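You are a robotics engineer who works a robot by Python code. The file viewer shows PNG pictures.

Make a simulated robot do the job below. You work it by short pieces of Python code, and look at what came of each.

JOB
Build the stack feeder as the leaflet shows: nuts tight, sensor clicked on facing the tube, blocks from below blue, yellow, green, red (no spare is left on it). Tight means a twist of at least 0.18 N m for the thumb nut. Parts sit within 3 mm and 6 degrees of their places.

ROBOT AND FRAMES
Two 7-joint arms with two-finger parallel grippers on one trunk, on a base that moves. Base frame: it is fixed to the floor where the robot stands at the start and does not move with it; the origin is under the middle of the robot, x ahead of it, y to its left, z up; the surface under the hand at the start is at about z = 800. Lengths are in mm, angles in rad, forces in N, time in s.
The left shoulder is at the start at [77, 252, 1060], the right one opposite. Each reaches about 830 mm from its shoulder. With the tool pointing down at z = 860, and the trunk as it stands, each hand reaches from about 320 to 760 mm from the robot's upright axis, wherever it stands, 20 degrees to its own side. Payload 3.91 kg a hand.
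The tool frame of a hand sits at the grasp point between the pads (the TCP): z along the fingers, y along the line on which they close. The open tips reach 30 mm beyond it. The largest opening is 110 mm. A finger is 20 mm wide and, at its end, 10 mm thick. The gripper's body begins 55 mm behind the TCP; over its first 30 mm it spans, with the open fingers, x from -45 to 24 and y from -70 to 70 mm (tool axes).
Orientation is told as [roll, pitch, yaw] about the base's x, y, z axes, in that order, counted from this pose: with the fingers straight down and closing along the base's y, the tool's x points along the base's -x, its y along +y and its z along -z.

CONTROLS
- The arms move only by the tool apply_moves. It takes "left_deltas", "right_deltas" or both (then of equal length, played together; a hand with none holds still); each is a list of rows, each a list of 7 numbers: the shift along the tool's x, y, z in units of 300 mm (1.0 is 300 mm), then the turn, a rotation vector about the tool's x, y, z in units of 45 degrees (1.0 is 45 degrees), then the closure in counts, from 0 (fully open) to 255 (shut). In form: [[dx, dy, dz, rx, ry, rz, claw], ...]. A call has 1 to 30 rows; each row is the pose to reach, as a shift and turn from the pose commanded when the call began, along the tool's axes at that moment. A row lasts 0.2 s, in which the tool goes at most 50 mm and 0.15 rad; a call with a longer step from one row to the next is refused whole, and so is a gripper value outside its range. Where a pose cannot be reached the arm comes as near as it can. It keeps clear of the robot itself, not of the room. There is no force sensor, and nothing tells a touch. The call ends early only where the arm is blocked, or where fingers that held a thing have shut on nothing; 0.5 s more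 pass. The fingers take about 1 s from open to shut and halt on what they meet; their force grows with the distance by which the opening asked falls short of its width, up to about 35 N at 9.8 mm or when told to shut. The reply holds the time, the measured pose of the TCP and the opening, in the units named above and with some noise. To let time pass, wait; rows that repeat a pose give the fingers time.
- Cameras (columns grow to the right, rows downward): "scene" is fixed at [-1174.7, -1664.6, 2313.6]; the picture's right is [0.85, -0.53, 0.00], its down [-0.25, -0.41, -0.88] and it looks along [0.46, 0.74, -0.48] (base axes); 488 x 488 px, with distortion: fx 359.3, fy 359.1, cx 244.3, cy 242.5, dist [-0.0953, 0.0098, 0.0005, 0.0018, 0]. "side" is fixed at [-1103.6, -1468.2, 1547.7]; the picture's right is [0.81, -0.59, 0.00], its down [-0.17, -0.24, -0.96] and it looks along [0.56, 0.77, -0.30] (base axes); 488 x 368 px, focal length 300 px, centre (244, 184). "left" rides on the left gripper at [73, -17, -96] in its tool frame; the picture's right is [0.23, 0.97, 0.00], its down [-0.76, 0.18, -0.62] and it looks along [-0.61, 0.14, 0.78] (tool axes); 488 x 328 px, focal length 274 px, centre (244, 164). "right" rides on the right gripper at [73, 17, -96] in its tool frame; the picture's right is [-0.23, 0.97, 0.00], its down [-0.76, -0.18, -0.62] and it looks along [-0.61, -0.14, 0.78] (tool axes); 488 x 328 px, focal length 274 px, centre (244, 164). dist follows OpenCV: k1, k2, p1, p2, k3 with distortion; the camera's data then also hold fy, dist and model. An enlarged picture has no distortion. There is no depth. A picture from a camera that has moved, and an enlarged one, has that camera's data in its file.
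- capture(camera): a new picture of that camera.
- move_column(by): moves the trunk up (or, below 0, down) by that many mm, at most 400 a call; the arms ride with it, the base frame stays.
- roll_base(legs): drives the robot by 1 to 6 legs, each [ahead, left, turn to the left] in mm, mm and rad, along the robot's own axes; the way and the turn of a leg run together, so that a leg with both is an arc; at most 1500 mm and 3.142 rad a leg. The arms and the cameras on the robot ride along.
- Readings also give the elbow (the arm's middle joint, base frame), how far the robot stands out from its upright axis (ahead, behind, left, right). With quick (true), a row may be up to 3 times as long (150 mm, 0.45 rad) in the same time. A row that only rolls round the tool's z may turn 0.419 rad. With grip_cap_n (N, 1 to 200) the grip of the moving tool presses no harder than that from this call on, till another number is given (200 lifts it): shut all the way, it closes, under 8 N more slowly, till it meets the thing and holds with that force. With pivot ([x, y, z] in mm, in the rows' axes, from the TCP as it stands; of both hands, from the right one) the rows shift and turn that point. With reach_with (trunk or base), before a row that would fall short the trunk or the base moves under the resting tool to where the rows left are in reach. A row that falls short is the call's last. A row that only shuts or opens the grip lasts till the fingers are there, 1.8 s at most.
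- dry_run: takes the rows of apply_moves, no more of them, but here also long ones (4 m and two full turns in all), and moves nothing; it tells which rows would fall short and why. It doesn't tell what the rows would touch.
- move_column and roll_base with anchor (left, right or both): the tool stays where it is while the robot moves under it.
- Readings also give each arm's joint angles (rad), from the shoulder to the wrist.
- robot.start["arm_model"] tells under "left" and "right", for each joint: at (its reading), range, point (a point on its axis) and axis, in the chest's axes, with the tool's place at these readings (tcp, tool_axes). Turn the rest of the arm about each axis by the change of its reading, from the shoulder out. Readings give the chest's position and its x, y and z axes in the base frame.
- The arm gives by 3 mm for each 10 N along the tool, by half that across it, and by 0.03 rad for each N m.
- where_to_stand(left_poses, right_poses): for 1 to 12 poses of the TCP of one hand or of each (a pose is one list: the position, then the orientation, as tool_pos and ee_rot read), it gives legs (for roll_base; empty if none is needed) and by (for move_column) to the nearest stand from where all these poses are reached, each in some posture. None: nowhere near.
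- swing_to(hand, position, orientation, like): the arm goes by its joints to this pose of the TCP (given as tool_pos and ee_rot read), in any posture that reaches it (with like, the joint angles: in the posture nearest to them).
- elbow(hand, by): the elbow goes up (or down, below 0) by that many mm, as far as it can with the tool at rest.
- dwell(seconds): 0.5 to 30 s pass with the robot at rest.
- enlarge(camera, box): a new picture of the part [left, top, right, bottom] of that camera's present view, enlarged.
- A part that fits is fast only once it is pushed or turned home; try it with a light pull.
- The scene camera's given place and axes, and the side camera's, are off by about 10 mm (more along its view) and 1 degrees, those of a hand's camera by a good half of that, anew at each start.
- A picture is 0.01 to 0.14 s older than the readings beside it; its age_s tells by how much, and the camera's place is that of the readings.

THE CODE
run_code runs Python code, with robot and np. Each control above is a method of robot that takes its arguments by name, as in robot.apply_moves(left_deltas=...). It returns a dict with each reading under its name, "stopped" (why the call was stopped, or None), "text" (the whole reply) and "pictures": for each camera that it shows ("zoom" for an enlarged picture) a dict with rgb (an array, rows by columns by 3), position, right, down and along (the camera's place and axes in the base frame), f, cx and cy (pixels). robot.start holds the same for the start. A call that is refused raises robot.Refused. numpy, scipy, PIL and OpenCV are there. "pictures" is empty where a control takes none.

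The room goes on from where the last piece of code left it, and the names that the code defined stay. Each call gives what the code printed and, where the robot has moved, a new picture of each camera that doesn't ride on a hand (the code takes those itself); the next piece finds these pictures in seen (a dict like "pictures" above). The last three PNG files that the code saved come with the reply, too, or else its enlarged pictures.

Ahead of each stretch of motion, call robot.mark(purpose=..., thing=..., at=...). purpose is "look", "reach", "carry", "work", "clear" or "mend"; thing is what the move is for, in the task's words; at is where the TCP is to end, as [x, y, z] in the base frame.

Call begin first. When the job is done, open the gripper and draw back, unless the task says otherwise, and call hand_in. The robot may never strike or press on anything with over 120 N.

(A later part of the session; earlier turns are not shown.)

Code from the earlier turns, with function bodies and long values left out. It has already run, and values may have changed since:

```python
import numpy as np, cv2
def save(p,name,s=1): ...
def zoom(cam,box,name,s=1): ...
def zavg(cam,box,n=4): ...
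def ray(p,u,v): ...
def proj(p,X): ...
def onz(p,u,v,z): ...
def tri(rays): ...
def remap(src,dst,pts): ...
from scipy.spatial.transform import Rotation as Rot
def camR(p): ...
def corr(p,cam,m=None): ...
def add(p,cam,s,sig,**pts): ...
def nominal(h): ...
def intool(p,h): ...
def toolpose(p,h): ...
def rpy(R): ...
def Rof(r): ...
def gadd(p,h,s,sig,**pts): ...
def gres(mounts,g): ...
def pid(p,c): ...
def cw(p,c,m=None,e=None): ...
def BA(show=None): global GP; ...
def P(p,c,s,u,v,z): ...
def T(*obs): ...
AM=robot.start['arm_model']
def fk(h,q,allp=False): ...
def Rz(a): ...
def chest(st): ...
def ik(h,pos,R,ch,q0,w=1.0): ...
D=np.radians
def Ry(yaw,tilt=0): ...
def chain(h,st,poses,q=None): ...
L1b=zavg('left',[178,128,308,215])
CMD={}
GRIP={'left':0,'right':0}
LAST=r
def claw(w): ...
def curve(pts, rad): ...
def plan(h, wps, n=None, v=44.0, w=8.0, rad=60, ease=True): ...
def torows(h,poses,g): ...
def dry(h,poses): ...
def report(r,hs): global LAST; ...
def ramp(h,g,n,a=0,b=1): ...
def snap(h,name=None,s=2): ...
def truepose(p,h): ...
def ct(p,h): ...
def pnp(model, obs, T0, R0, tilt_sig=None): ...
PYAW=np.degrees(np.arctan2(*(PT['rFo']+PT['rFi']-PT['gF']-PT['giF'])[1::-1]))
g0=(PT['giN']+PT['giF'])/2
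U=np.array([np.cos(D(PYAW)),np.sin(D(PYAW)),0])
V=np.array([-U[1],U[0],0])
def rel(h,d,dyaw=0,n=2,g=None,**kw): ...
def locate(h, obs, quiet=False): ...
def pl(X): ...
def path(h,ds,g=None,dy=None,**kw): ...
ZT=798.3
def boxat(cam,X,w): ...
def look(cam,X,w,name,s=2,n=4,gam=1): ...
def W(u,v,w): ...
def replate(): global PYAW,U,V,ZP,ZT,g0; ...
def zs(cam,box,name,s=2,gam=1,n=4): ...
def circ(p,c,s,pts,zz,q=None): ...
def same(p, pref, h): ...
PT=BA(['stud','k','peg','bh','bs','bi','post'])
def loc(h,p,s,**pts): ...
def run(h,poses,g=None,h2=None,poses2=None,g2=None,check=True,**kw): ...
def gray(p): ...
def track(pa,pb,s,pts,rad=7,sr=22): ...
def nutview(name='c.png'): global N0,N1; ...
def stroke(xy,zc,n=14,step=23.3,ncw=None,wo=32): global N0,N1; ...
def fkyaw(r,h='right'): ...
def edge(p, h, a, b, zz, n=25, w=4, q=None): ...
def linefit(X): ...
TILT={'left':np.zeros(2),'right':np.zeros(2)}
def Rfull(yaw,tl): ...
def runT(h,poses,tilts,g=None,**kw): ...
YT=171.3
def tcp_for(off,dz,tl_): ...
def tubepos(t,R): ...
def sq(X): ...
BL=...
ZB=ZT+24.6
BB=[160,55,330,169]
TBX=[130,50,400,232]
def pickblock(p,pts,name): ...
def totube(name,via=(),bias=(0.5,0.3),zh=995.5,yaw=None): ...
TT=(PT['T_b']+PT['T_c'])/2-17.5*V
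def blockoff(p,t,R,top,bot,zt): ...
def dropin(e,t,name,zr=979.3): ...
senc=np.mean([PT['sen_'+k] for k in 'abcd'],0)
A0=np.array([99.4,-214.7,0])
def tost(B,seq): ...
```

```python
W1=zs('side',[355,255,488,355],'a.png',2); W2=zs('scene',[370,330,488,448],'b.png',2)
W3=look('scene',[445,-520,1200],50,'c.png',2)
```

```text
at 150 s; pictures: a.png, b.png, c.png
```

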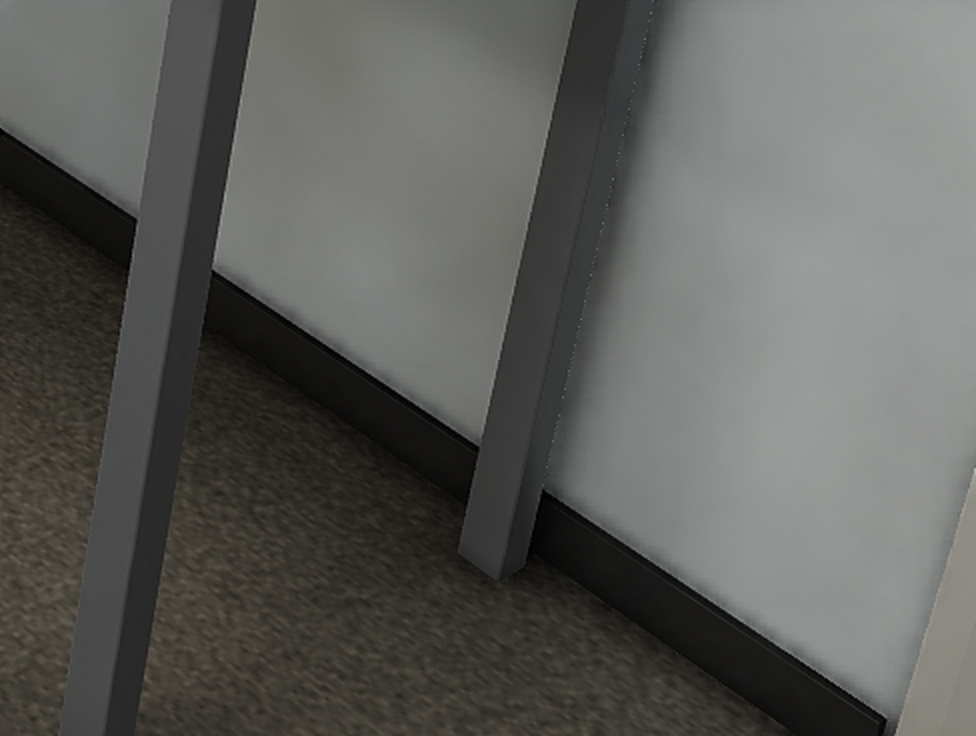

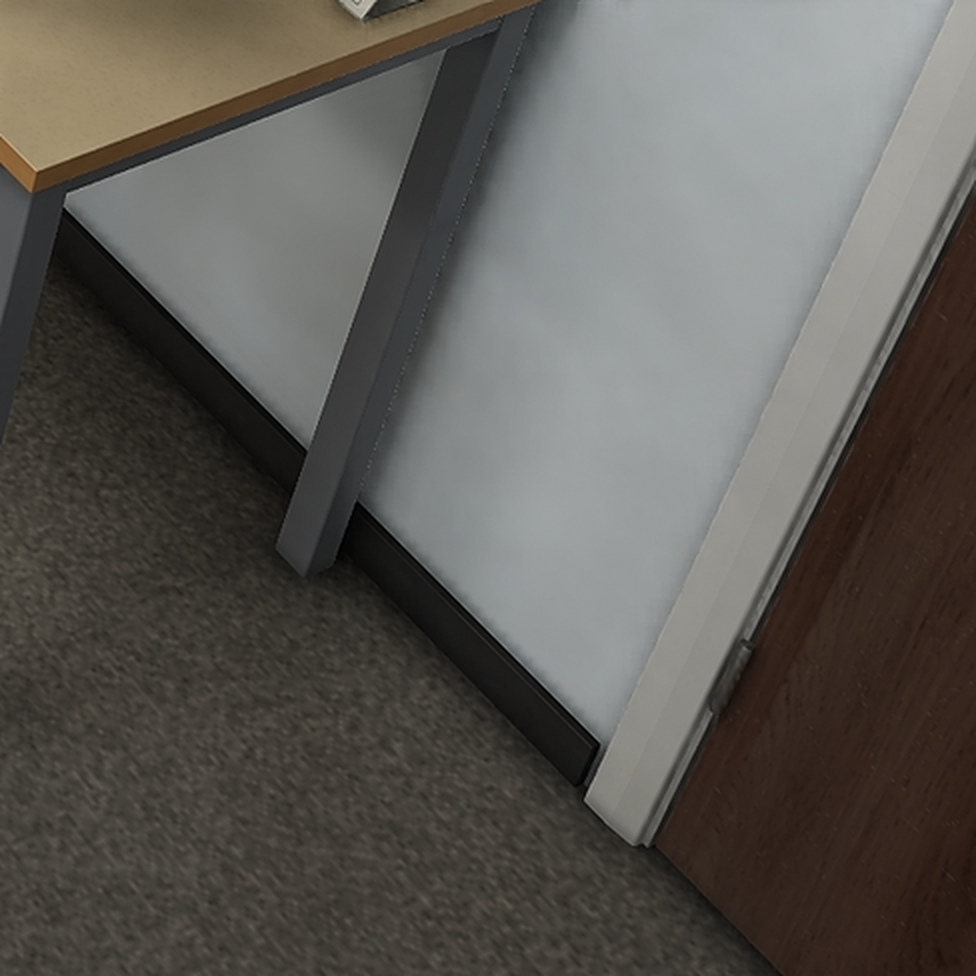

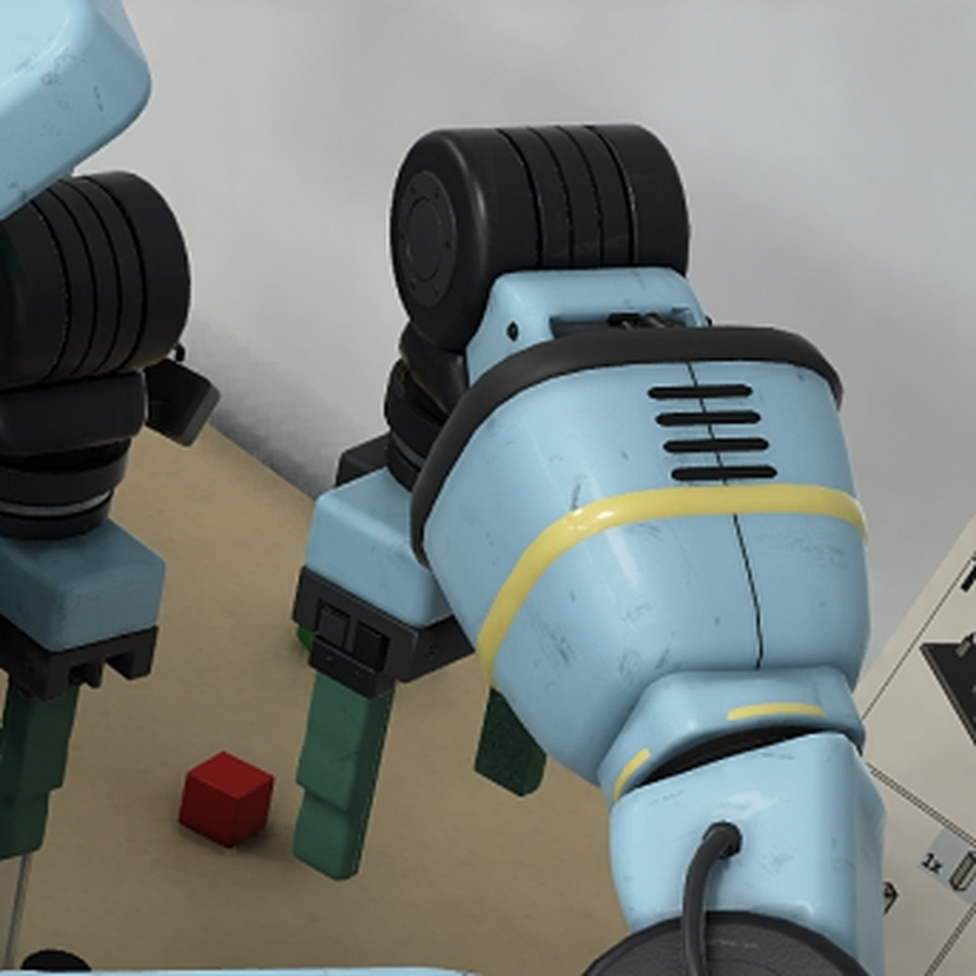

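```python
print('base',[pl(P(W2,'scene',2,*q,0)) for q in ((577,786),(345,555),(110,315))],[pl(P(W1,'side',2,*q,0)) for q in ((790,735),(535,552),(210,330))])
for a,b in (((305,577),(498,580)),((334,566),(524,566)),((600,742),(887,720))):
    X,e=T((W2,'scene',2,*a),(W1,'side',2,*b)); print(X,pl(X),e)
print('back edge',pl(P(L1b,'left',3,0,805,ZT)),pl(P(L1b,'left',3,1150,981,ZT)))
for k in ('yellow','green'): print(k,pl(BL[k][0]))
print('sensor',pl(senc))
o,d=ray(cw(W3,'scene'),221/2,395/2); Rl=Ry(CMD['left'][1]); ot,dt=Rl.T@(o-CMD['left'][0]),Rl.T@d
for y in (0,-10,-20): print(ot+dt*(y-ot[1])/dt[1])
```

```text
base [array([ 871.69,  451.81, -836.62]), array([ 603.28,  445.71, -836.62]), array([ 271.62,  444.35, -836.62])] [array([ 820.6 ,  444.29, -836.62]), array([ 601.65,  450.67, -836.62]), array([ 259.13,  445.98, -836.62])]
[ 777.36 -892.29    1.42] [ 607.05  387.59 -835.2 ] [0.19 0.19]
[ 814.11 -899.1     0.63] [ 608.1   424.95 -835.99] [0.5 0.5]
[  810.64 -1164.21    55.92] [ 870.56  462.45 -780.71] [1.34 1.34]
back edge [100.33 442.77 -37.83] [-139.62  442.39  -37.83]
yellow [ 75.18 397.98 -13.83]
green [-126.39  372.3   -13.83]
sensor [-426.14  236.74   -4.8 ]
[  84.38    0.   -123.63]
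[  93.94  -10.   -115.99]
[ 103.51  -20.   -108.35]
at 150 s; pictures: none, as the robot has not moved
```

```python
print(A0,g0,PYAW,U,V,BB,TBX,ZB)
p1=look('scene',[700,-200,900],110,'a.png',2)
p2=look('side',[700,-200,900],100,'b.png',2)
snap('left','c.png',2)
```

```text
[  99.4 -214.7    0. ] [ 488.14 -232.69  836.62] -98.88133990308364 [-0.15 -0.99  0.  ] [ 0.99 -0.15  0.  ] [160, 55, 330, 169] [130, 50, 400, 232] 823.39785363442
left cam-dev [0.39 1.18 0.16] [-0.12  0.07  0.02]
at 150 s; pictures: a.png, b.png, c.png
```

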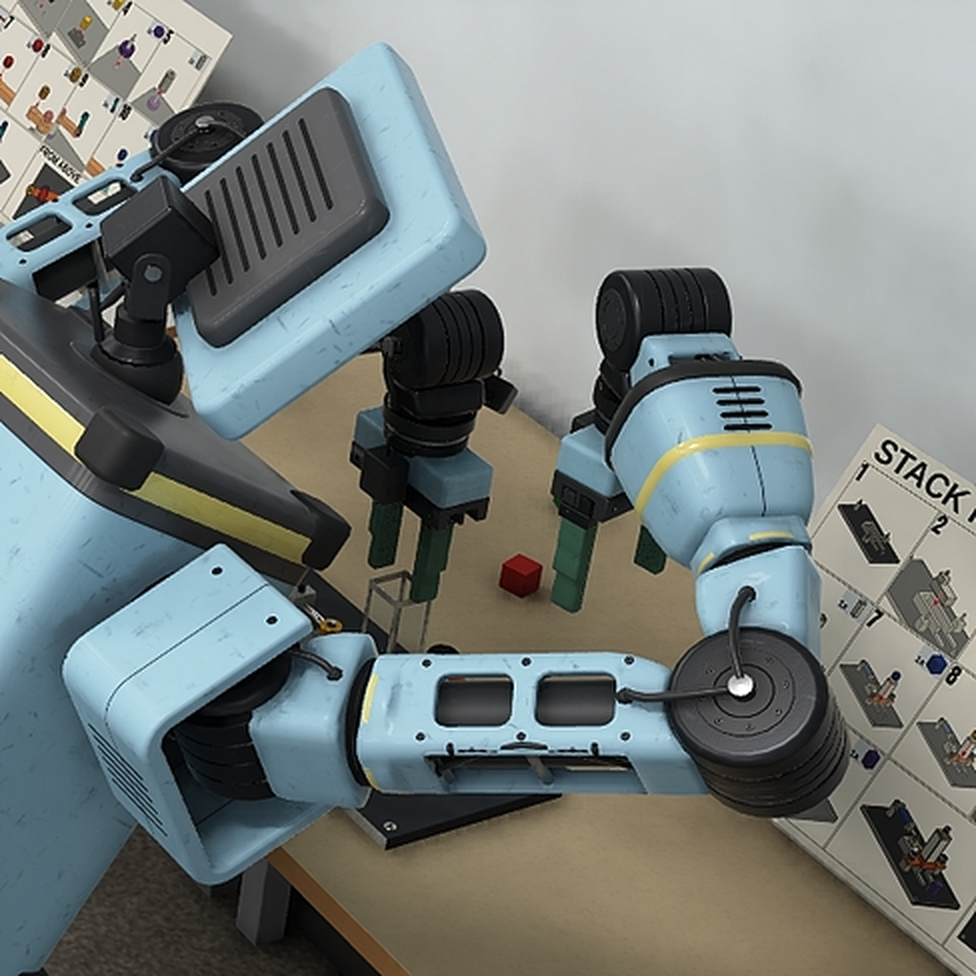

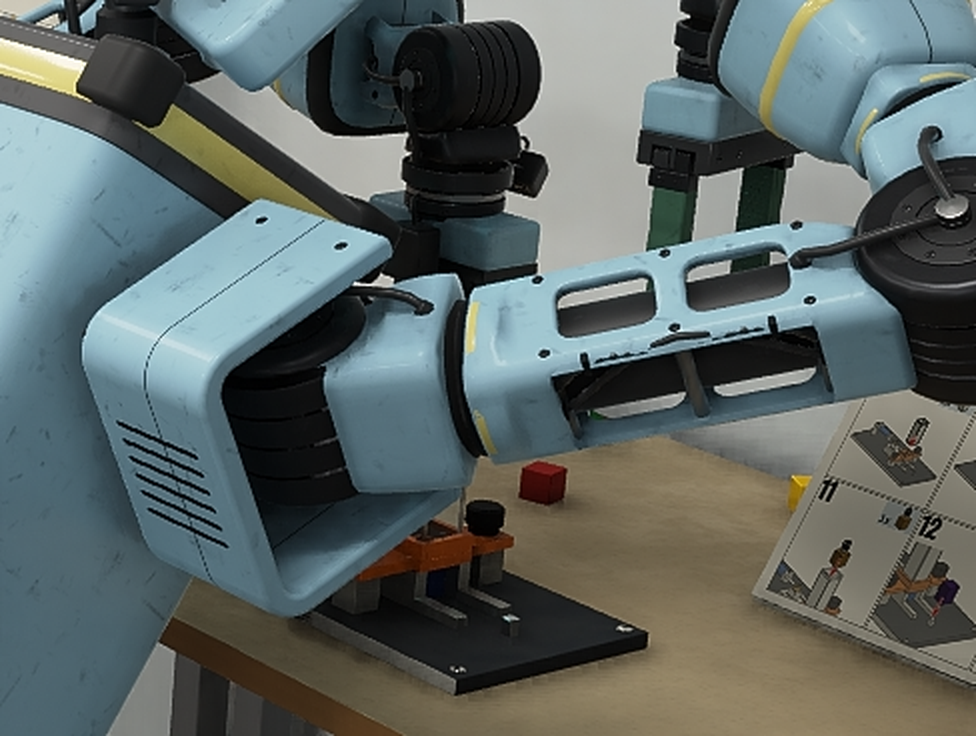

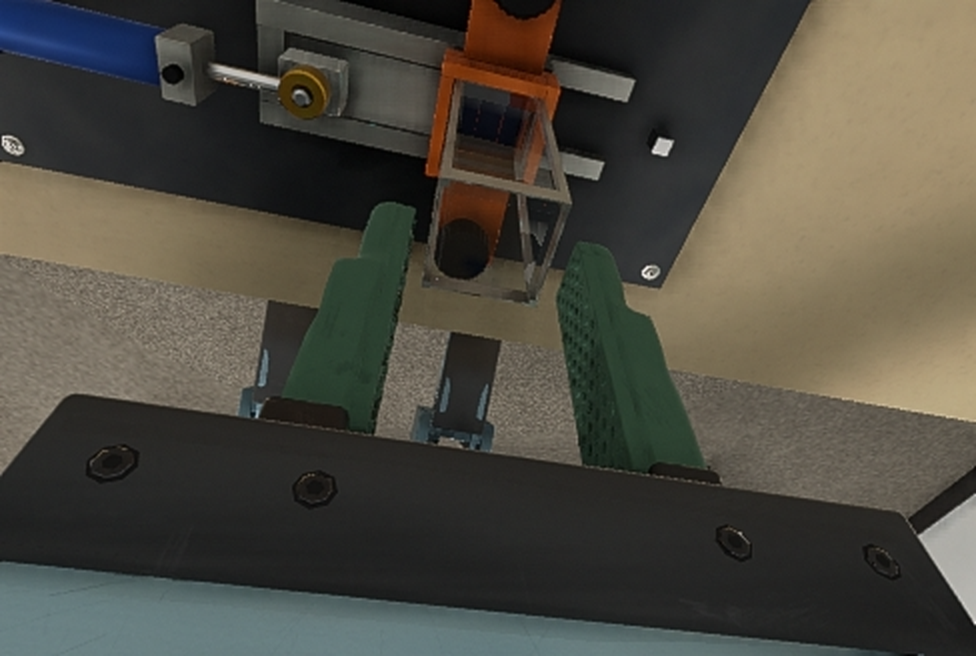

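```python
pr=snap('right','a.png',2)
q=np.array(LAST['left_joint angles']); cp=np.array(LAST['chest position']); cr=np.array(LAST['chest axes']).T
p,r,pts=fk('left',q,True); print(cp+cr@p); print(cp+pts@cr.T); print(AM['left']['range'])
for k in ['scene','side']:
    print(k, k in seen)
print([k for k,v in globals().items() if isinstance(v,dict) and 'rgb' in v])
```

```text
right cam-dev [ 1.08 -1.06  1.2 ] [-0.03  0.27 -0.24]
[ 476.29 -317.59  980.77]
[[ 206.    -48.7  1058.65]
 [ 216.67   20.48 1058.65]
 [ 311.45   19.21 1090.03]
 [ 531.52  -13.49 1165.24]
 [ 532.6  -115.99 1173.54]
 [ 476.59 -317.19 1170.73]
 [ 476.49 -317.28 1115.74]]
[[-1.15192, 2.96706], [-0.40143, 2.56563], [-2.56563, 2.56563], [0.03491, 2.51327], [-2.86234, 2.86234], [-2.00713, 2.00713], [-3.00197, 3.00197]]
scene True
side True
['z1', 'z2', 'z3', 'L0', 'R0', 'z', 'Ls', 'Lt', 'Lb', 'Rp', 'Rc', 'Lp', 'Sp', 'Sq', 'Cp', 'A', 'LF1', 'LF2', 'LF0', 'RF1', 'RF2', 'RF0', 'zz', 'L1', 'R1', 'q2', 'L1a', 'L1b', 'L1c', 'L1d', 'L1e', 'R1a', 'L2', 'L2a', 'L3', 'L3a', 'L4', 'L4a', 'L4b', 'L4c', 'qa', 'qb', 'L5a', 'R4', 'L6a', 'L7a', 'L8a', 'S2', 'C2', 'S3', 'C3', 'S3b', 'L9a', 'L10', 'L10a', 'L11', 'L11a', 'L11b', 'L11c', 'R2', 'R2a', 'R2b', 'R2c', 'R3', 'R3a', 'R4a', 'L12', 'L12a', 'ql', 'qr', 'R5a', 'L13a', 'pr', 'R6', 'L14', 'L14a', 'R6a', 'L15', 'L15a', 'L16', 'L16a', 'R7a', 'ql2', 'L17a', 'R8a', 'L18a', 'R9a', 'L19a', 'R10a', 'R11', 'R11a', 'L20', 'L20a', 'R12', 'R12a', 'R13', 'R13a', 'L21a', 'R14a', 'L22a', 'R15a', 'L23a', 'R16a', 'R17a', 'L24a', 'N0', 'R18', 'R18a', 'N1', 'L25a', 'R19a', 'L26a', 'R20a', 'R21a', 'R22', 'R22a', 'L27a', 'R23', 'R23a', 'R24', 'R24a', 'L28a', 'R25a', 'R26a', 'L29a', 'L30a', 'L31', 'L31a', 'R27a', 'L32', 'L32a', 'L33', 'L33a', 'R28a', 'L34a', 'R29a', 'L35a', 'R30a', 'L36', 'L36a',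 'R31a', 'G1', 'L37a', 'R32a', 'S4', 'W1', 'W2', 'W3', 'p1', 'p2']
at 150 s; pictures: a.png
```

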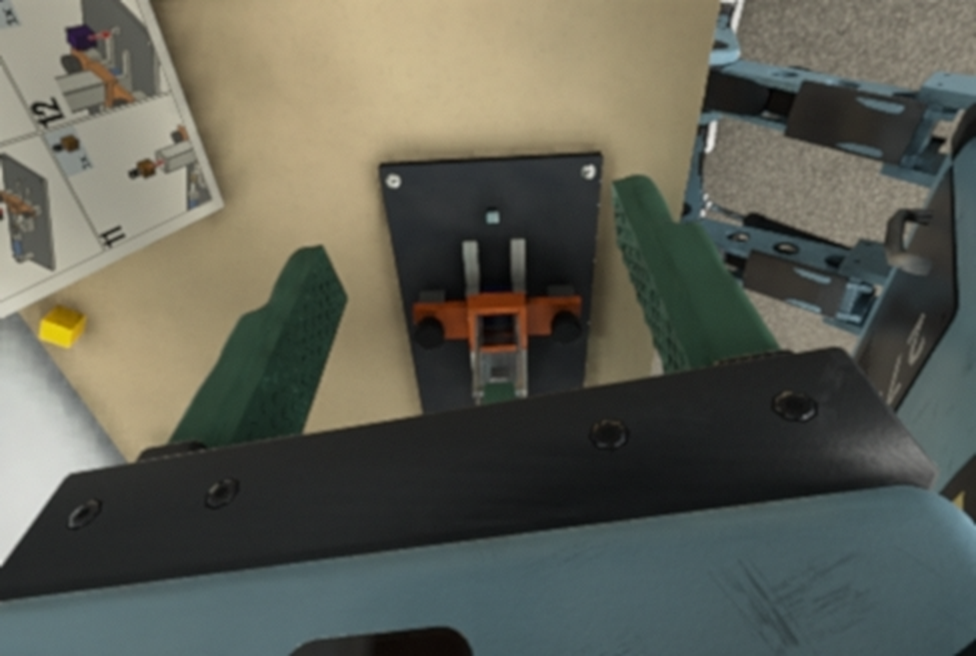

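```python
TL={'left':0.,'right':0.}
def cur5(h): return np.r_[CMD[h][0],CMD[h][1],TL[h]]
def plan5(h,wps,n=None,v=44.,w=7.8,rad=50,ease=True,start=None):
    c=curve([cur5(h) if start is None else start]+list(wps),rad)
    d=np.diff(c,axis=0); cost=np.maximum(np.linalg.norm(d[:,:3],axis=1)/v,np.linalg.norm(d[:,3:],axis=1)/w)+1e-9; S=np.r_[0,np.cumsum(cost)]
    m=max(int(np.ceil(S[-1]+(1.0 if ease else 0))),1)
    if n is not None: m=max(m,n)
    st=np.ones(m)
    if ease and m>2: st[0]=st[-1]=.5
    s=np.cumsum(st)/st.sum()*S[-1]
    return np.stack([np.interp(s,S,c[:,k]) for k in range(5)],1)
def rows5(h,poses,g=None):
    poses=np.array(poses,float); g=np.broadcast_to(GRIP[h] if g is None else g,(len(poses),)); R0_=Ry(CMD[h][1],TL[h]); p0=CMD[h][0]
    return [[*map(float,R0_.T@(p[:3]-p0)/300),*map(float,Rot.from_matrix(R0_.T@Ry(p[3],p[4])).as_rotvec()/D(45)),float(k)] for p,k in zip(poses,g)]
def dry5(h,poses): print(robot.dry_run(**{h+'_deltas':rows5(h,poses)})['text'])
def rep5(r,h):
    global LAST; LAST=r
    p=np.array(r[h+'_tool_pos']); R=Rof(r[h+'_ee_rot']); e=Rot.from_matrix(R@Ry(CMD[h][1],TL[h]).T).as_rotvec()
    print(h,'t',r['time_s'],'cmd',cur5(h),'dev',p-CMD[h][0],'rot(deg)',np.degrees(e),'w',r[h+'_grip_width'],'q',np.array(r[h+'_joint angles']),'elb',r[h+'_elbow'],'chest',r['chest position'],'out',r['stands out'])
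def run5(h,poses,g=None,check=True,**kw):
    poses=np.array(poses,float); g=np.broadcast_to(GRIP[h] if g is None else g,(len(poses),)); rows=rows5(h,poses,g)
    if check:
        tx=robot.dry_run(**{h+'_deltas':rows})['text']
        if tx.strip()!='every row is in reach': raise RuntimeError(tx)
    r=robot.apply_moves(**{h+'_deltas':rows},**kw); e=poses[-1]
    CMD[h]=[e[:3].copy(),float(e[3])]; TL[h]=float(e[4]); TILT[h]=e[4]*np.array([-np.sin(D(e[3])),np.cos(D(e[3]))]); GRIP[h]=float(g[-1]); rep5(r,h)
    ex=[k for k in r if k not in robot.start]
    if ex: print('EXTRA',{k:r[k] for k in ex})
    if r['stopped'] or any('out of reach' in k for k in r): raise RuntimeError(r['text'])
    return r
def hd(a): return np.array([np.cos(D(a)),np.sin(D(a)),0.])
def over(xy,z,yaw,tilt=35,back=0,off=12):
    return np.r_[np.r_[xy[:2],z]+off*hd(yaw)-back*Ry(yaw,tilt)[:,2],yaw,tilt]
print(BL)
YT2=YT-90
Yc,Gc,Rc_=np.array([869.7,-368.4]),np.array([875.5,-165.3]),np.array([735.7,-230.7])
seq=[np.r_[CMD['left'][0][:2],1003,171.3,0],[640,-320,990,154,20],over(Yc,843.7,136.5,35,40),over(Yc+[5,-5],843.7,136.5),over(Yc,843.7,136.5,35,60),[650,-310,1015,110,35],over(TT,1018,YT2),over(TT,979,YT2),over(TT,1003,YT2),
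 [660,-230,990,117,35],over(Gc,843.7,153,35,40),over(Gc+[5,-3],843.7,153),over(Gc,843.7,153,35,60),[660,-230,1015,117,35],over(TT,1018,YT2),over(TT,979,YT2),over(TT,1003,YT2),
 [620,-260,990,90,35],over(Rc_,843.7,97,35,40),over(Rc_,843.7,97),over(Rc_,900,97),over(TT,1018,YT2),over(TT,979,YT2),over(TT,1003,YT2)]
dry5('left',seq[:9]); dry5('left',seq[:17]); dry5('left',seq[:1]+seq[8:])
```

```text
{'blue': (array([ 774.34, -167.27,  823.25]), np.float64(41.406499928766), np.float64(24.033206580700238)), 'yellow': (array([ 869.74, -368.41,  822.8 ]), np.float64(46.46304349473863), np.float64(24.396100340117925)), 'green': (array([ 875.49, -165.29,  822.8 ]), np.float64(63.04490895665333), np.float64(24.528996838321493)), 'red': (array([ 735.72, -230.53,  822.8 ]), np.float64(6.96891404054546), np.float64(24.53471372605936))}
left hand would fall short: row 4 (row 4: the arm is stretched; short by 16.0 mm and 0.0 rad; another posture of the arm reaches the last pose; with reach_with the robot looks for a place from which the rows are in reach)
left hand would fall short: row 4 (row 4: the arm is stretched; short by 16.0 mm and 0.0 rad; another posture of the arm reaches the last pose; with reach_with the robot looks for a place from which the rows are in reach)
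every row is in reach
at 150 s; pictures: scene, side
```

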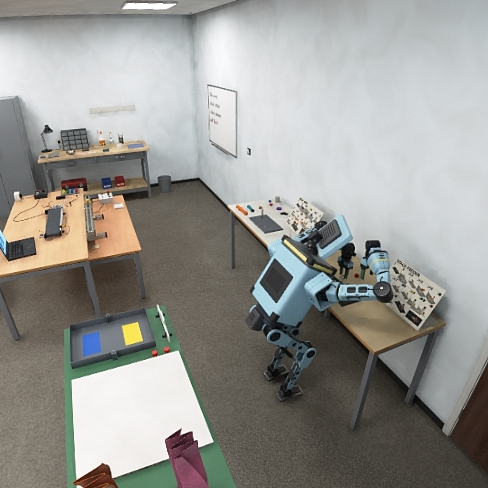

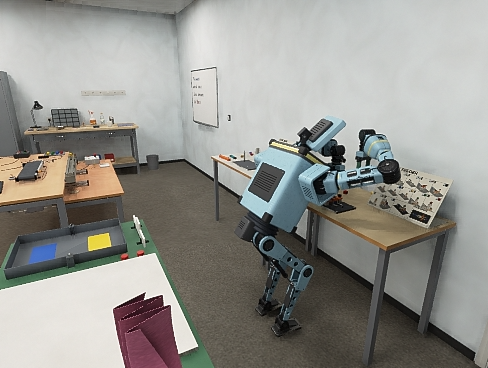

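```python
for t in (40,42,45):
    s=[np.r_[CMD['left'][0][:2],1003,171.3,0],[640,-320,990,154,20],over(Yc,842,136.5,t,40,13.5),over(Yc+[5,-5],840,136.5,t,0,13.5),over(Yc,842,136.5,t,60),[650,-310,1015,110,t],over(TT,1018,YT2,t),over(TT,975,YT2,t),over(TT,1003,YT2,t)]
    print(t); dry5('left',s)
s0=[np.r_[CMD['left'][0][:2],1003,171.3,0],over(TT,1003,YT2)]
for yw,t in ((85,0),(175,0)):
    dry5('left',s0+[[520,-150,1000,(81+yw)/2,15],[526.4,37.8,910,yw,t],[526.4,37.8,868,yw,t],[526.4,37.8,930,yw,t],[520,-150,1030,yw,t],[*TT[:2],1040,yw-3.7,t],[*TT[:2],978,yw-3.7,t],[*TT[:2],1020,yw-3.7,t],[650,-100,980,70,0],[787.8,151.8,890,58.5,0],[790,155,840,58.5,0],[787.8,151.8,890,58.5,0],[680,-200,930,70,0],[620,-400,920,81,0],[461.9,-410,890,81.1,0],[461.9,-401.4,845,81.1,0]])
zs('left',[150,80,350,215],'a.png',2,.6);
```

```text
40
every row is in reach
42
every row is in reach
45
every row is in reach
every row is in reach
every row is in reach
at 150 s; pictures: scene, side, a.png
```

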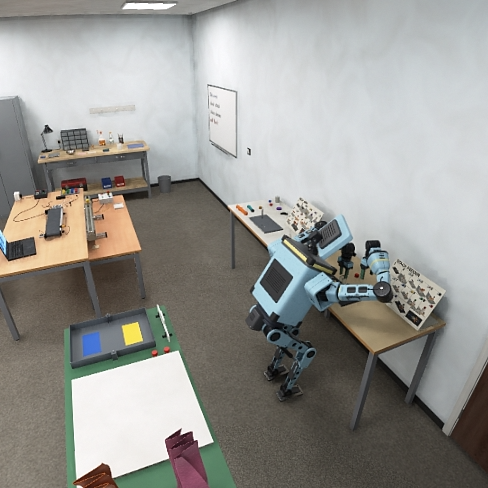

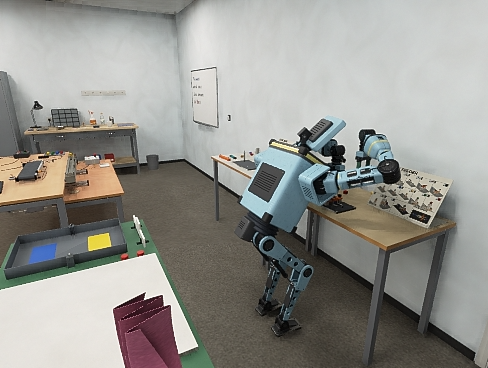

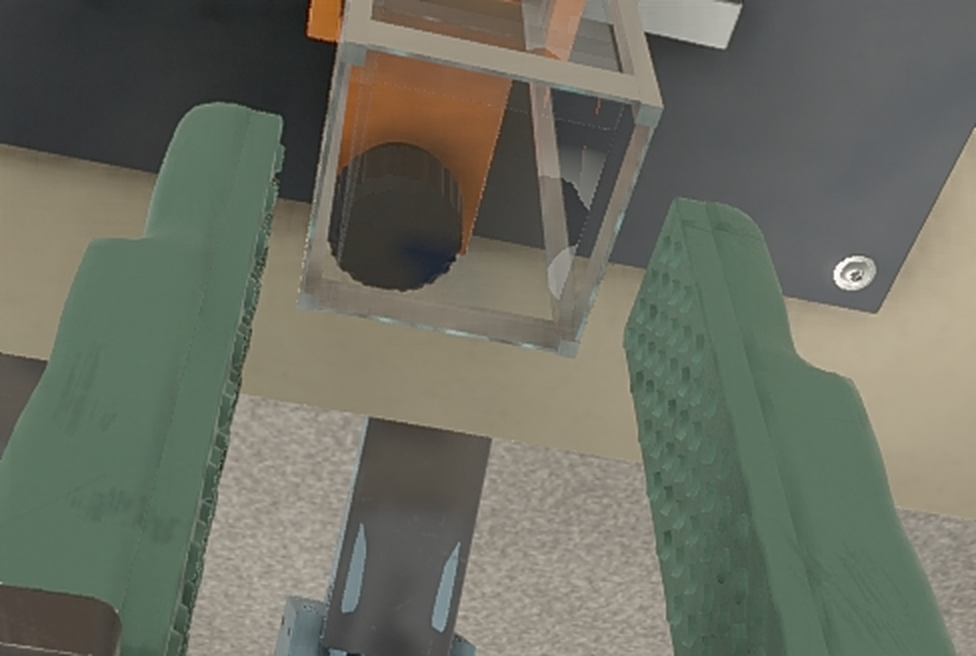

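```python
TB=42.
def ov(xy,z,yaw,back=0): return over(xy,z,yaw,TB,back,13.3)
robot.mark(purpose='reach',thing='yellow block',at=[float(x) for x in ov(Yc,842.4,136.5)[:3]])
ps=plan5('left',[np.r_[CMD['left'][0][:2],1010,171.3,0],[640,-305,985,150,26],ov(Yc,842.4,136.5,90),ov(Yc,842.4,136.5,45)],rad=25)
print(ps)
run5('left',ps)
L38=snap('left','a.png',2)
Yb=boxat('left',[*Yc,823],130); L38a=zs('left',Yb,'b.png',2,.8); print(Yb)
```

```text
[[ 476.6  -318.18  999.06  171.01    0.35]
 [ 510.17 -315.47 1004.6   166.7     5.62]
 [ 545.23 -312.64  999.3   162.19   11.12]
 [ 580.29 -309.82  994.01  157.68   16.63]
 [ 615.36 -306.99  988.72  153.17   22.13]
 [ 653.3  -306.13  978.98  149.04   27.13]
 [ 690.22 -308.64  963.44  146.16   30.56]
 [ 727.01 -311.31  947.64  143.34   33.89]
 [ 763.81 -313.98  931.85  140.52   37.23]
 [ 800.45 -316.92  915.76  137.74   40.53]
 [ 828.47 -329.28  890.75  136.5    42.  ]
 [ 838.21 -338.52  875.84  136.5    42.  ]]
left t 152.4 cmd [ 838.21 -338.52  875.84  136.5    42.  ] dev [ 2.99  2.72 -0.24] rot(deg) [ 0.02 -0.1   0.17] w 42.2 q [ 2.08  0.14 -1.61  0.94 -1.77  0.78  0.28] elb [549.9, -15.1, 1037.5] chest [162.2, -226.0, 1068.8] out [790.0, 312.0, 337.0, 573.0]
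EXTRA {"left joints allow a turn about the tool's z of": [3.316, -2.793]}
left cam-dev [1.91 3.24 0.08] [-28.92 -30.51   0.1 ]
[184, 57, 314, 145]
at 152 s; pictures: scene, side, a.png, b.png
```

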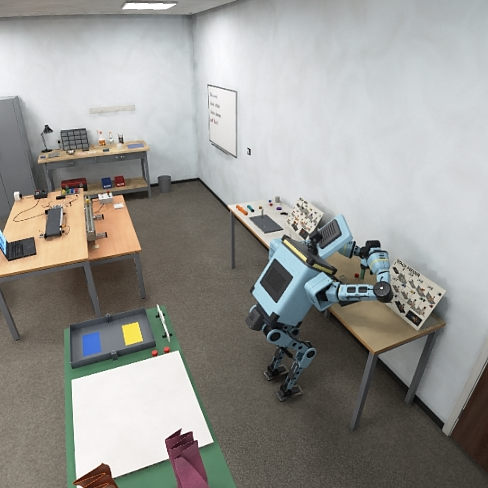

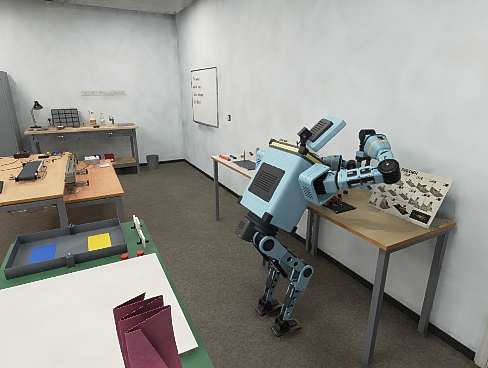

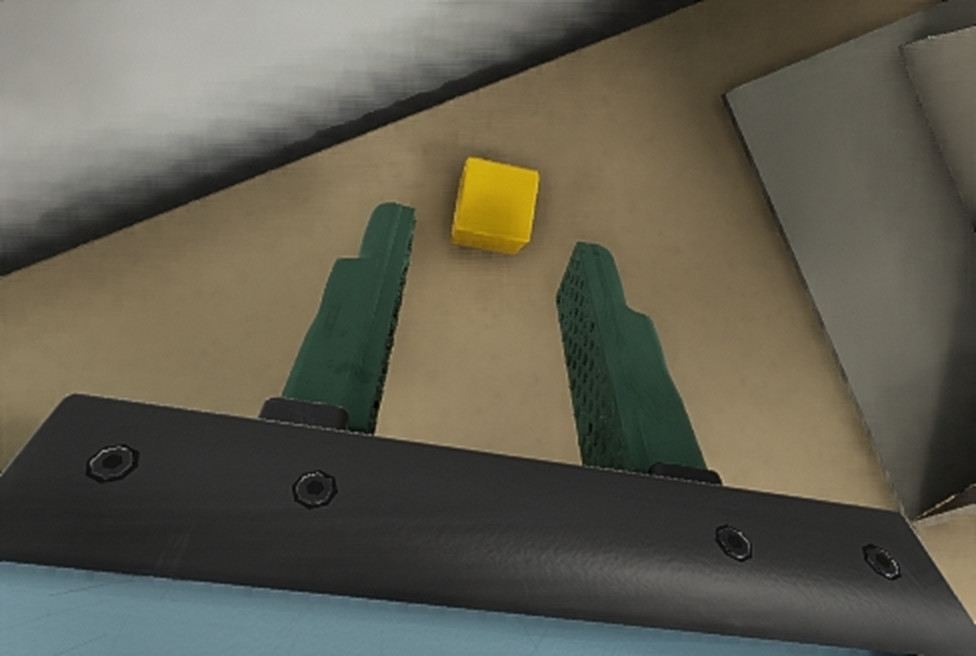

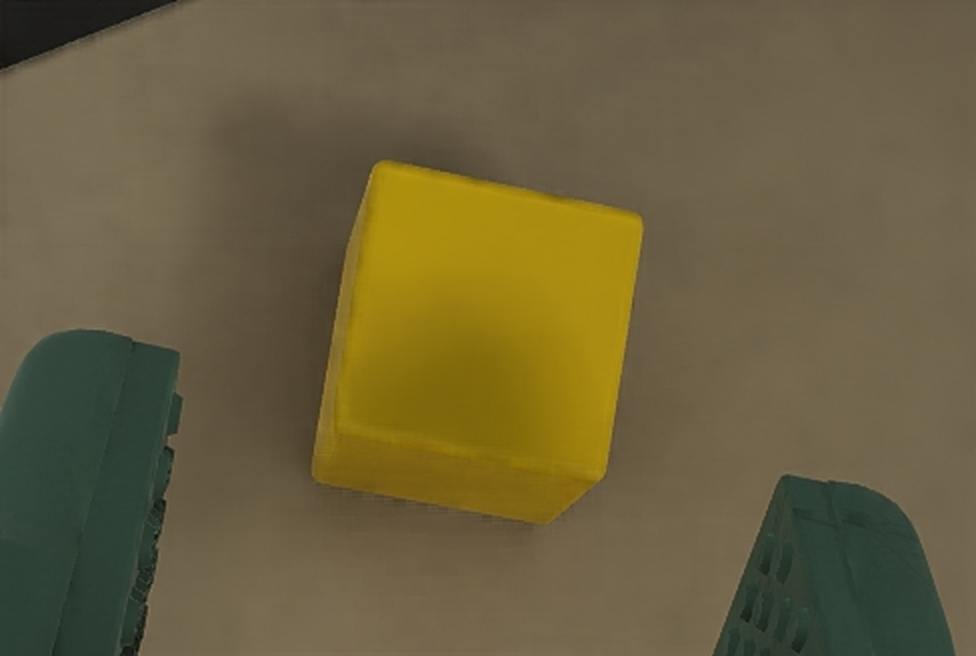

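```python
def blk(p,pts,s=2):
    c,a,sz=sq([P(p,'left',s,u,v,ZB) for u,v in pts]); t,R=toolpose(p,'left'); y=CMD['left'][1]; a=y+(a-y+45)%90-45
    print('block',c,a,sz,'tool',t); return c,a,t
c,a,t=blk(L38a,[(374,157),(646,213),(606,479),(335,431)])
print([P(L38a,'left',2,u,v,ZT) for u,v in [(310,482),(551,526)]])
print('edge v',[pl(P(L38,'left',2,u,v,ZT))[1] for u,v in [(2,276),(700,3)]])
tg=ov(c,842.4,a); print(tg, tg[:3]-t)
```

```text
block [ 870.18 -368.69  823.4 ] 137.70647895868242 24.675698400893243 tool [ 840.13 -335.28  875.92]
[array([ 869.53, -351.19,  798.8 ]), array([ 852.78, -369.38,  798.8 ])]
edge v [np.float64(443.9988319810655), np.float64(443.846780158756)]
[ 860.34 -359.74  842.4   137.71   42.  ] [ 20.22 -24.46 -33.52]
at 152 s; pictures: none, as the robot has not moved
```

```python
GB=[170,95,340,209]
def grab(c,a,t,k=.8):
    dev=(t+np.array(LAST['left_tool_pos']))/2-CMD['left'][0]; tg=ov(c,842.2,a); tg[:3]-=k*dev
    ps=plan5('left',[tg],n=3)
    run5('left',np.r_[ps,ps[-1:]],[claw(38)]*len(ps)+[255],grip_cap_n=15)
    snap('left'); return zs('left',GB,'a.png',2,.8)
G2=grab(c,a,t)
```

```text
left t 154.5 cmd [ 858.38 -362.12  842.27  137.71   42.  ] dev [-0.08  3.02  1.73] rot(deg) [-0.03  0.03 -0.01] w 24.1 q [ 2.02 -0.04 -1.58  0.62 -1.71  0.74  0.12] elb [533.7, -74.4, 1019.0] chest [162.3, -225.9, 1068.8] out [806.0, 312.0, 309.0, 573.0]
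EXTRA {"left joints allow a turn about the tool's z of": [3.142, -2.793]}
left cam-dev [0.66 0.85 0.93] [-28.17 -31.07   0.08]
at 155 s; pictures: scene, side, a.png
```

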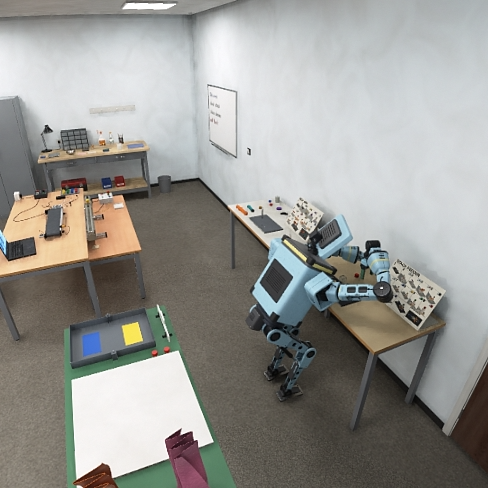

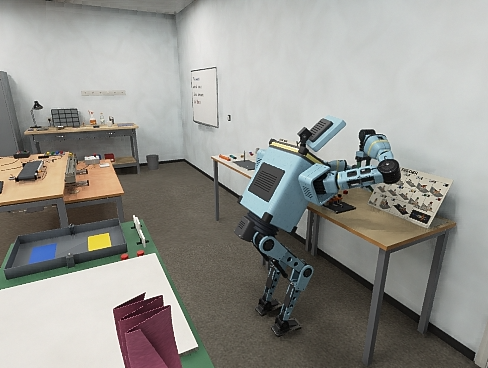

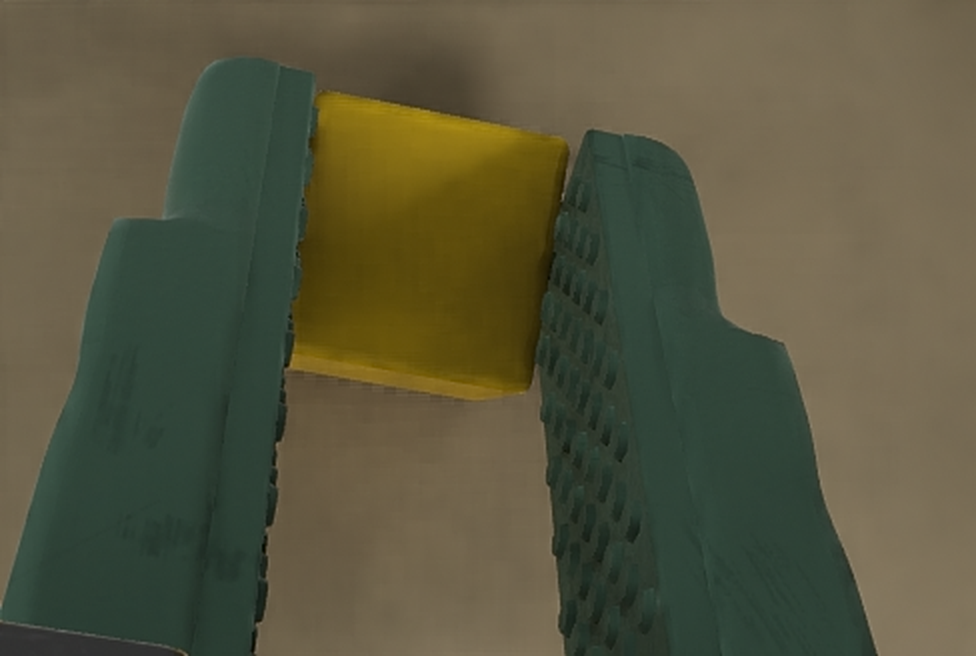

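```python
c,a,t=blk(G2,[(317,88),(571,139),(531,392),(285,349)])
t=(t+np.array(LAST['left_tool_pos']))/2; bt=toolpose(G2,'left')[1].T@(c-toolpose(G2,'left')[0]); print('top centre in tool',bt, Rz(-D(CMD['left'][1]))@(c-toolpose(G2,'left')[0]))
def totube5(name,bt,zh=997.5,bias=(.5,.5)):
    o=Ry(YT2,TB)@bt; tg=TT[:2]-o[:2]-bias; p0,y0=CMD['left']
    robot.mark(purpose='carry',thing=name,at=[float(tg[0]),float(tg[1]),978.])
    d=tg-p0[:2]; b=p0[:2]+15*hd(y0)[:2]
    wp=[np.r_[b,890,y0,TB],np.r_[p0[:2]+.62*d,zh+18,y0+.7*(YT2-y0),TB],np.r_[tg,zh+22,YT2,TB],np.r_[tg,zh+3,YT2,TB]]
    ps=plan5('left',wp,rad=35,v=42); ps=np.r_[ps,[np.r_[tg,zh,YT2,TB]]]; print(len(ps))
    run5('left',ps); snap('left','b.png',2); return zs('left',TB5,'a.png',3,.7)
TB5=[110,40,390,228]
L39a=totube5('yellow block',bt)
R33a=look('right',[*TT[:2],900],100,'c.png',2,4,.7)
```

```text
block [ 869.69 -371.28  823.4 ] 138.65279109742286 24.175239365964917 tool [ 859.04 -361.27  843.19]
top centre in tool [-2.36  0.28 24.49] [-14.61   0.24 -19.79]
13
left t 157.6 cmd [ 477.01 -304.24  997.5    81.3    42.  ] dev [ 0.49 -0.86  0.9 ] rot(deg) [-0.17 -0.02  0.04] w 24.1 q [ 2.25  0.56 -1.42  2.17 -1.42  0.95  0.07] elb [530.0, 126.3, 1094.9] chest [162.1, -225.9, 1069.3] out [452.0, 312.0, 468.0, 573.0]
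EXTRA {"left joints allow a turn about the tool's z of": [2.967, -3.491]}
left cam-dev [-1.29 -0.77  0.19] [-41.9    6.41   0.07]
at 158 s; pictures: scene, side, b.png, a.png, c.png
```

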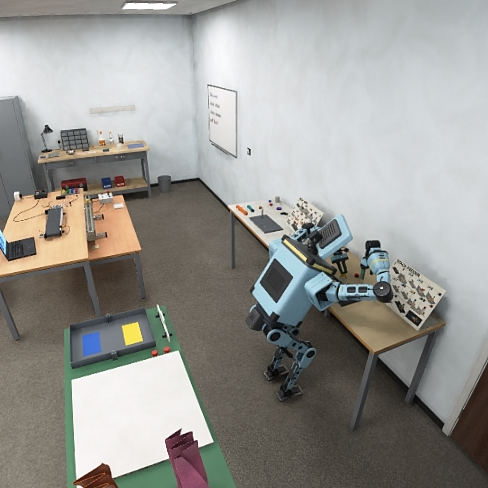

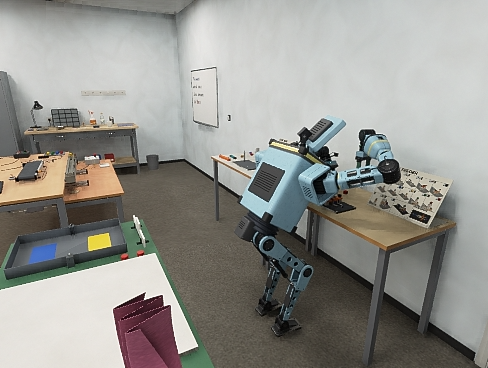

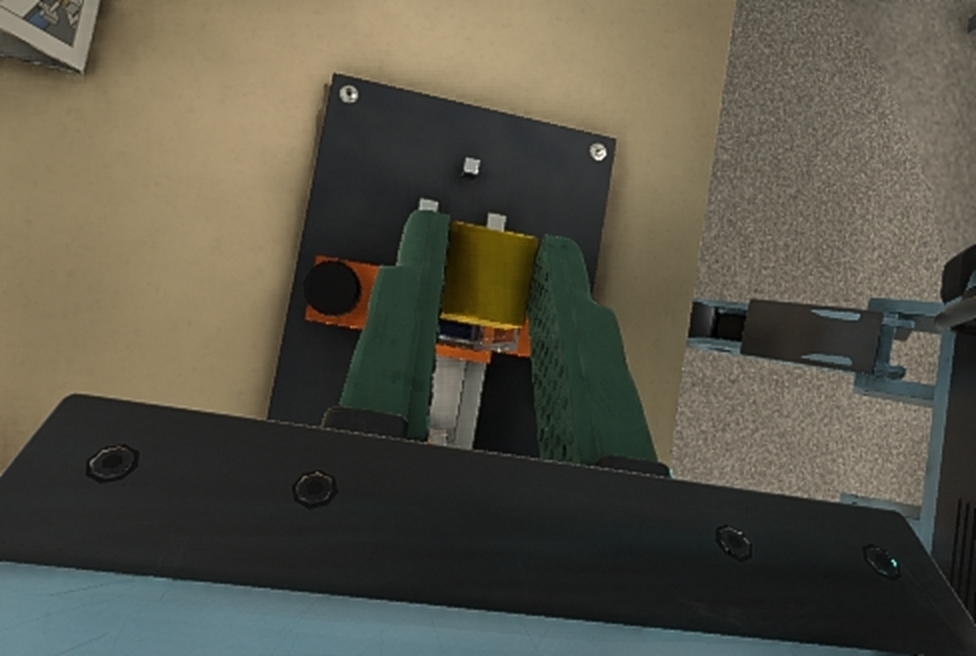

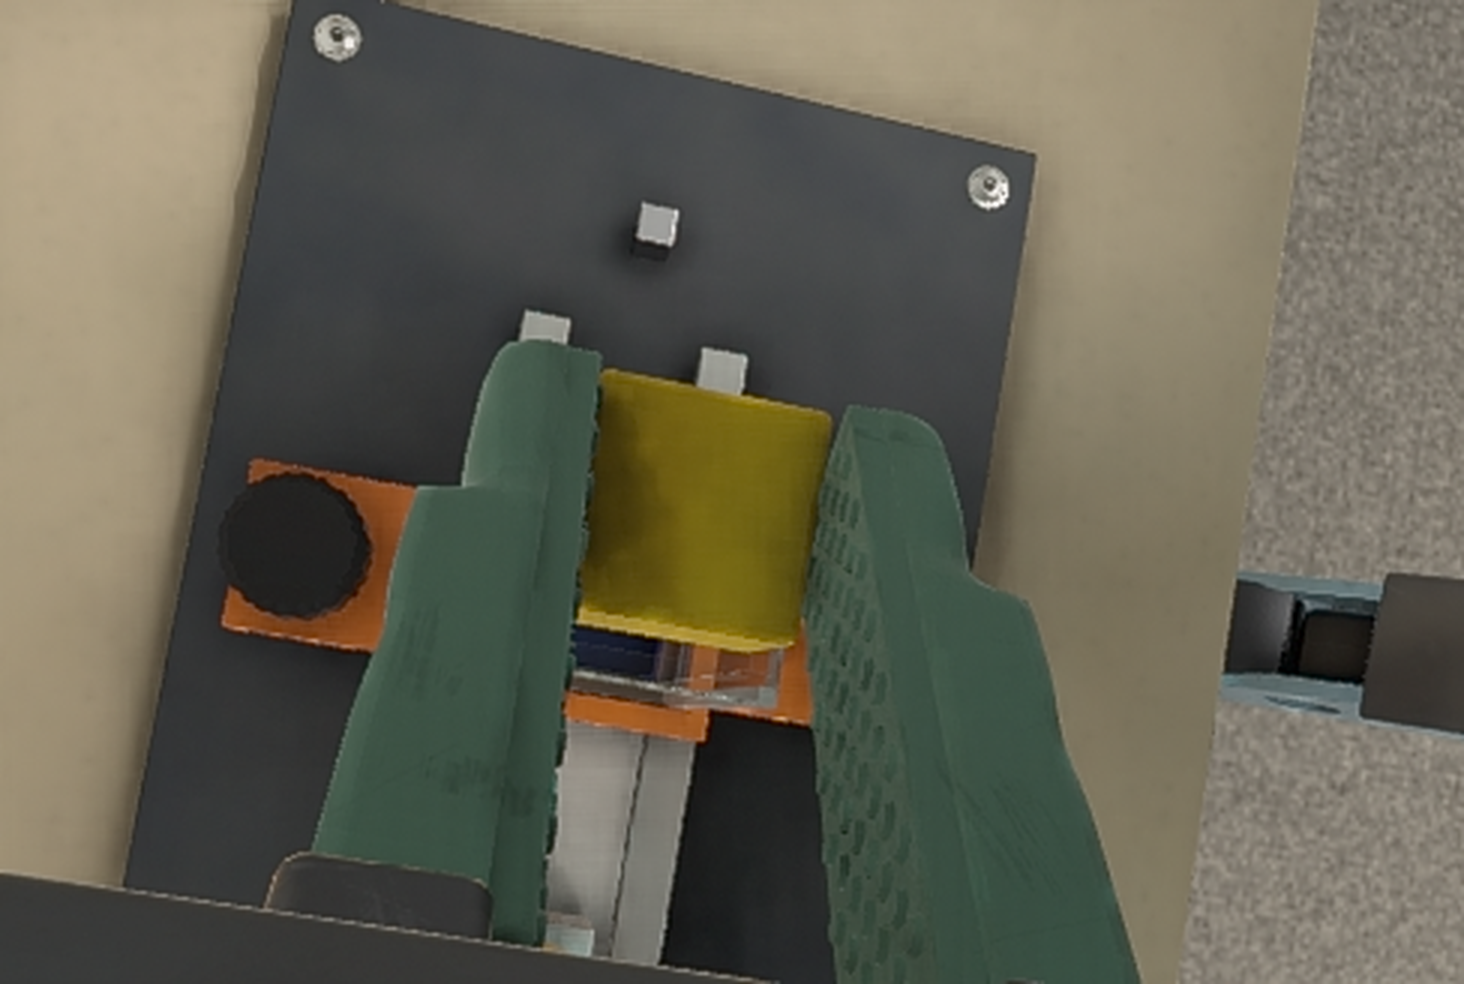

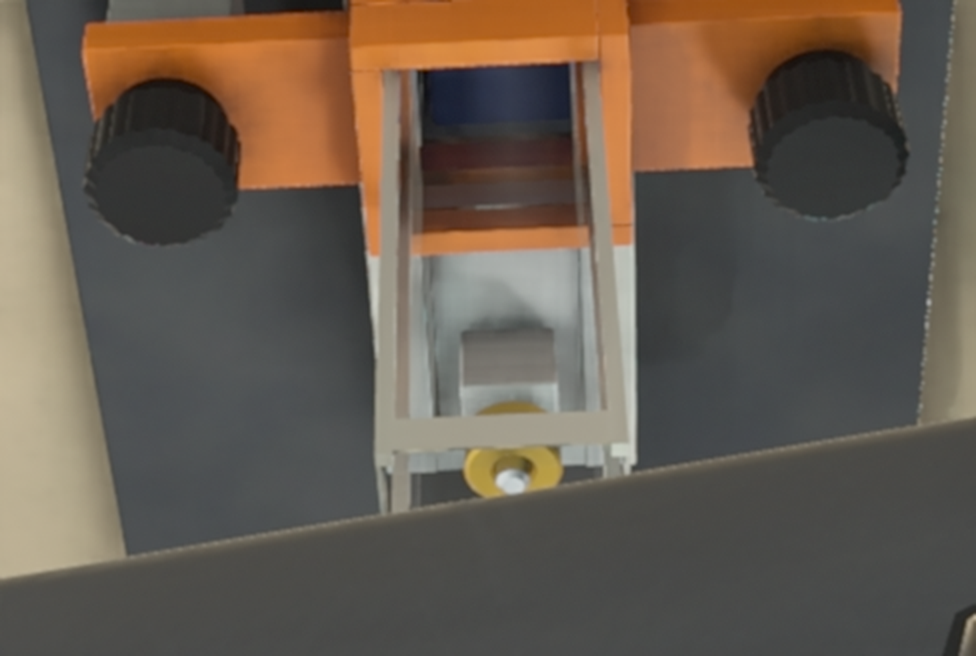

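```python
q_=cw(L39a,'left')
for k,v in PT.items():
    uv=proj(q_,v)*3
    if 0<uv[0]<1464 and 0<uv[1]<984: print(k,v,uv)
L39b=zs('left',[200,135,285,192],'a.png',2,.6,6)
for du,dv in [(-1,-1),(-1,1)]: print(proj(cw(L39b,'left'),TT+16.3*(du*U+dv*V))*2)
```

```text
cC [ 372.56 -427.34  809.97] [1029.69  160.95]
kF_a [ 521.25 -313.54  836.53] [349.49 629.5 ]
kF_b [ 542.7  -316.69  836.56] [235.83 610.59]
kF_c [ 539.26 -338.36  836.53] [257.53 499.5 ]
kF_d [ 517.92 -335.11  836.52] [369.75 520.01]
kN_a [ 410.62 -296.58  836.56] [898.35 724.38]
kN_b [ 432.18 -299.64  836.54] [795.98 707.87]
kN_c [ 429.04 -321.35  836.54] [812.28 601.94]
kN_d [ 407.26 -317.99  836.54] [915.01 620.93]
lFi [ 479.74 -380.95  818.29] [564.55 323.86]
lFo [ 489.84 -382.47  818.26] [517.1  314.23]
lNi [ 451.34 -376.55  818.25] [695.61 351.2 ]
lNo [ 441.16 -375.08  818.28] [741.82 360.29]
peg [ 461.91 -401.42  822.14] [651.1  228.88]
rFi [ 486.12 -341.13  836.65] [533.67 495.38]
rFo [ 495.9  -342.77  836.67] [484.27 485.3 ]
rNi [ 457.58 -336.92  836.66] [675.31 521.39]
rNo [ 447.44 -335.36  836.66] [724.69 530.73]
sC [ 384.39 -418.6   811.95] [983.44 191.51]
sD [ 530.52 -441.24  811.93] [331.17  40.93]
studF [ 530.35 -326.03  857.51] [288.6  552.77]
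studN [ 419.71 -308.77  857.55] [884.2  661.03]
B_a [ 455.57 -292.22  857.14] [696.59 745.73]
B_b [ 500.79 -298.93  857.18] [451.92 706.05]
B_c [ 494.05 -343.52  857.17] [494.46 464.64]
B_d [ 448.72 -336.98  857.18] [736.16 508.73]
Bi_a [ 460.22 -297.67  857.14] [672.39 716.2 ]
Bi_b [ 494.83 -303.01  857.15] [485.45 684.28]
Bi_c [ 489.74 -337.78  857.18] [517.37 496.45]
Bi_d [ 454.75 -332.69  857.17] [704.24 530.29]
Bf_a [ 409.54 -291.28  845.87] [916.69 751.6 ]
Bf_b [ 545.43 -312.3   844.5 ] [212.72 630.83]
Bf_c [ 540.48 -343.55  845.24] [244.33 465.13]
Bf_d [ 404.33 -323.33  845.23] [942.1  592.24]
T_b [ 494.87 -303.17  945.1 ] [485.74 671.39]
T_c [ 489.75 -338.56  945.1 ] [533.58 387.15]
[622.   457.63]
[ 56.35 358.5 ]
at 158 s; pictures: a.png
```

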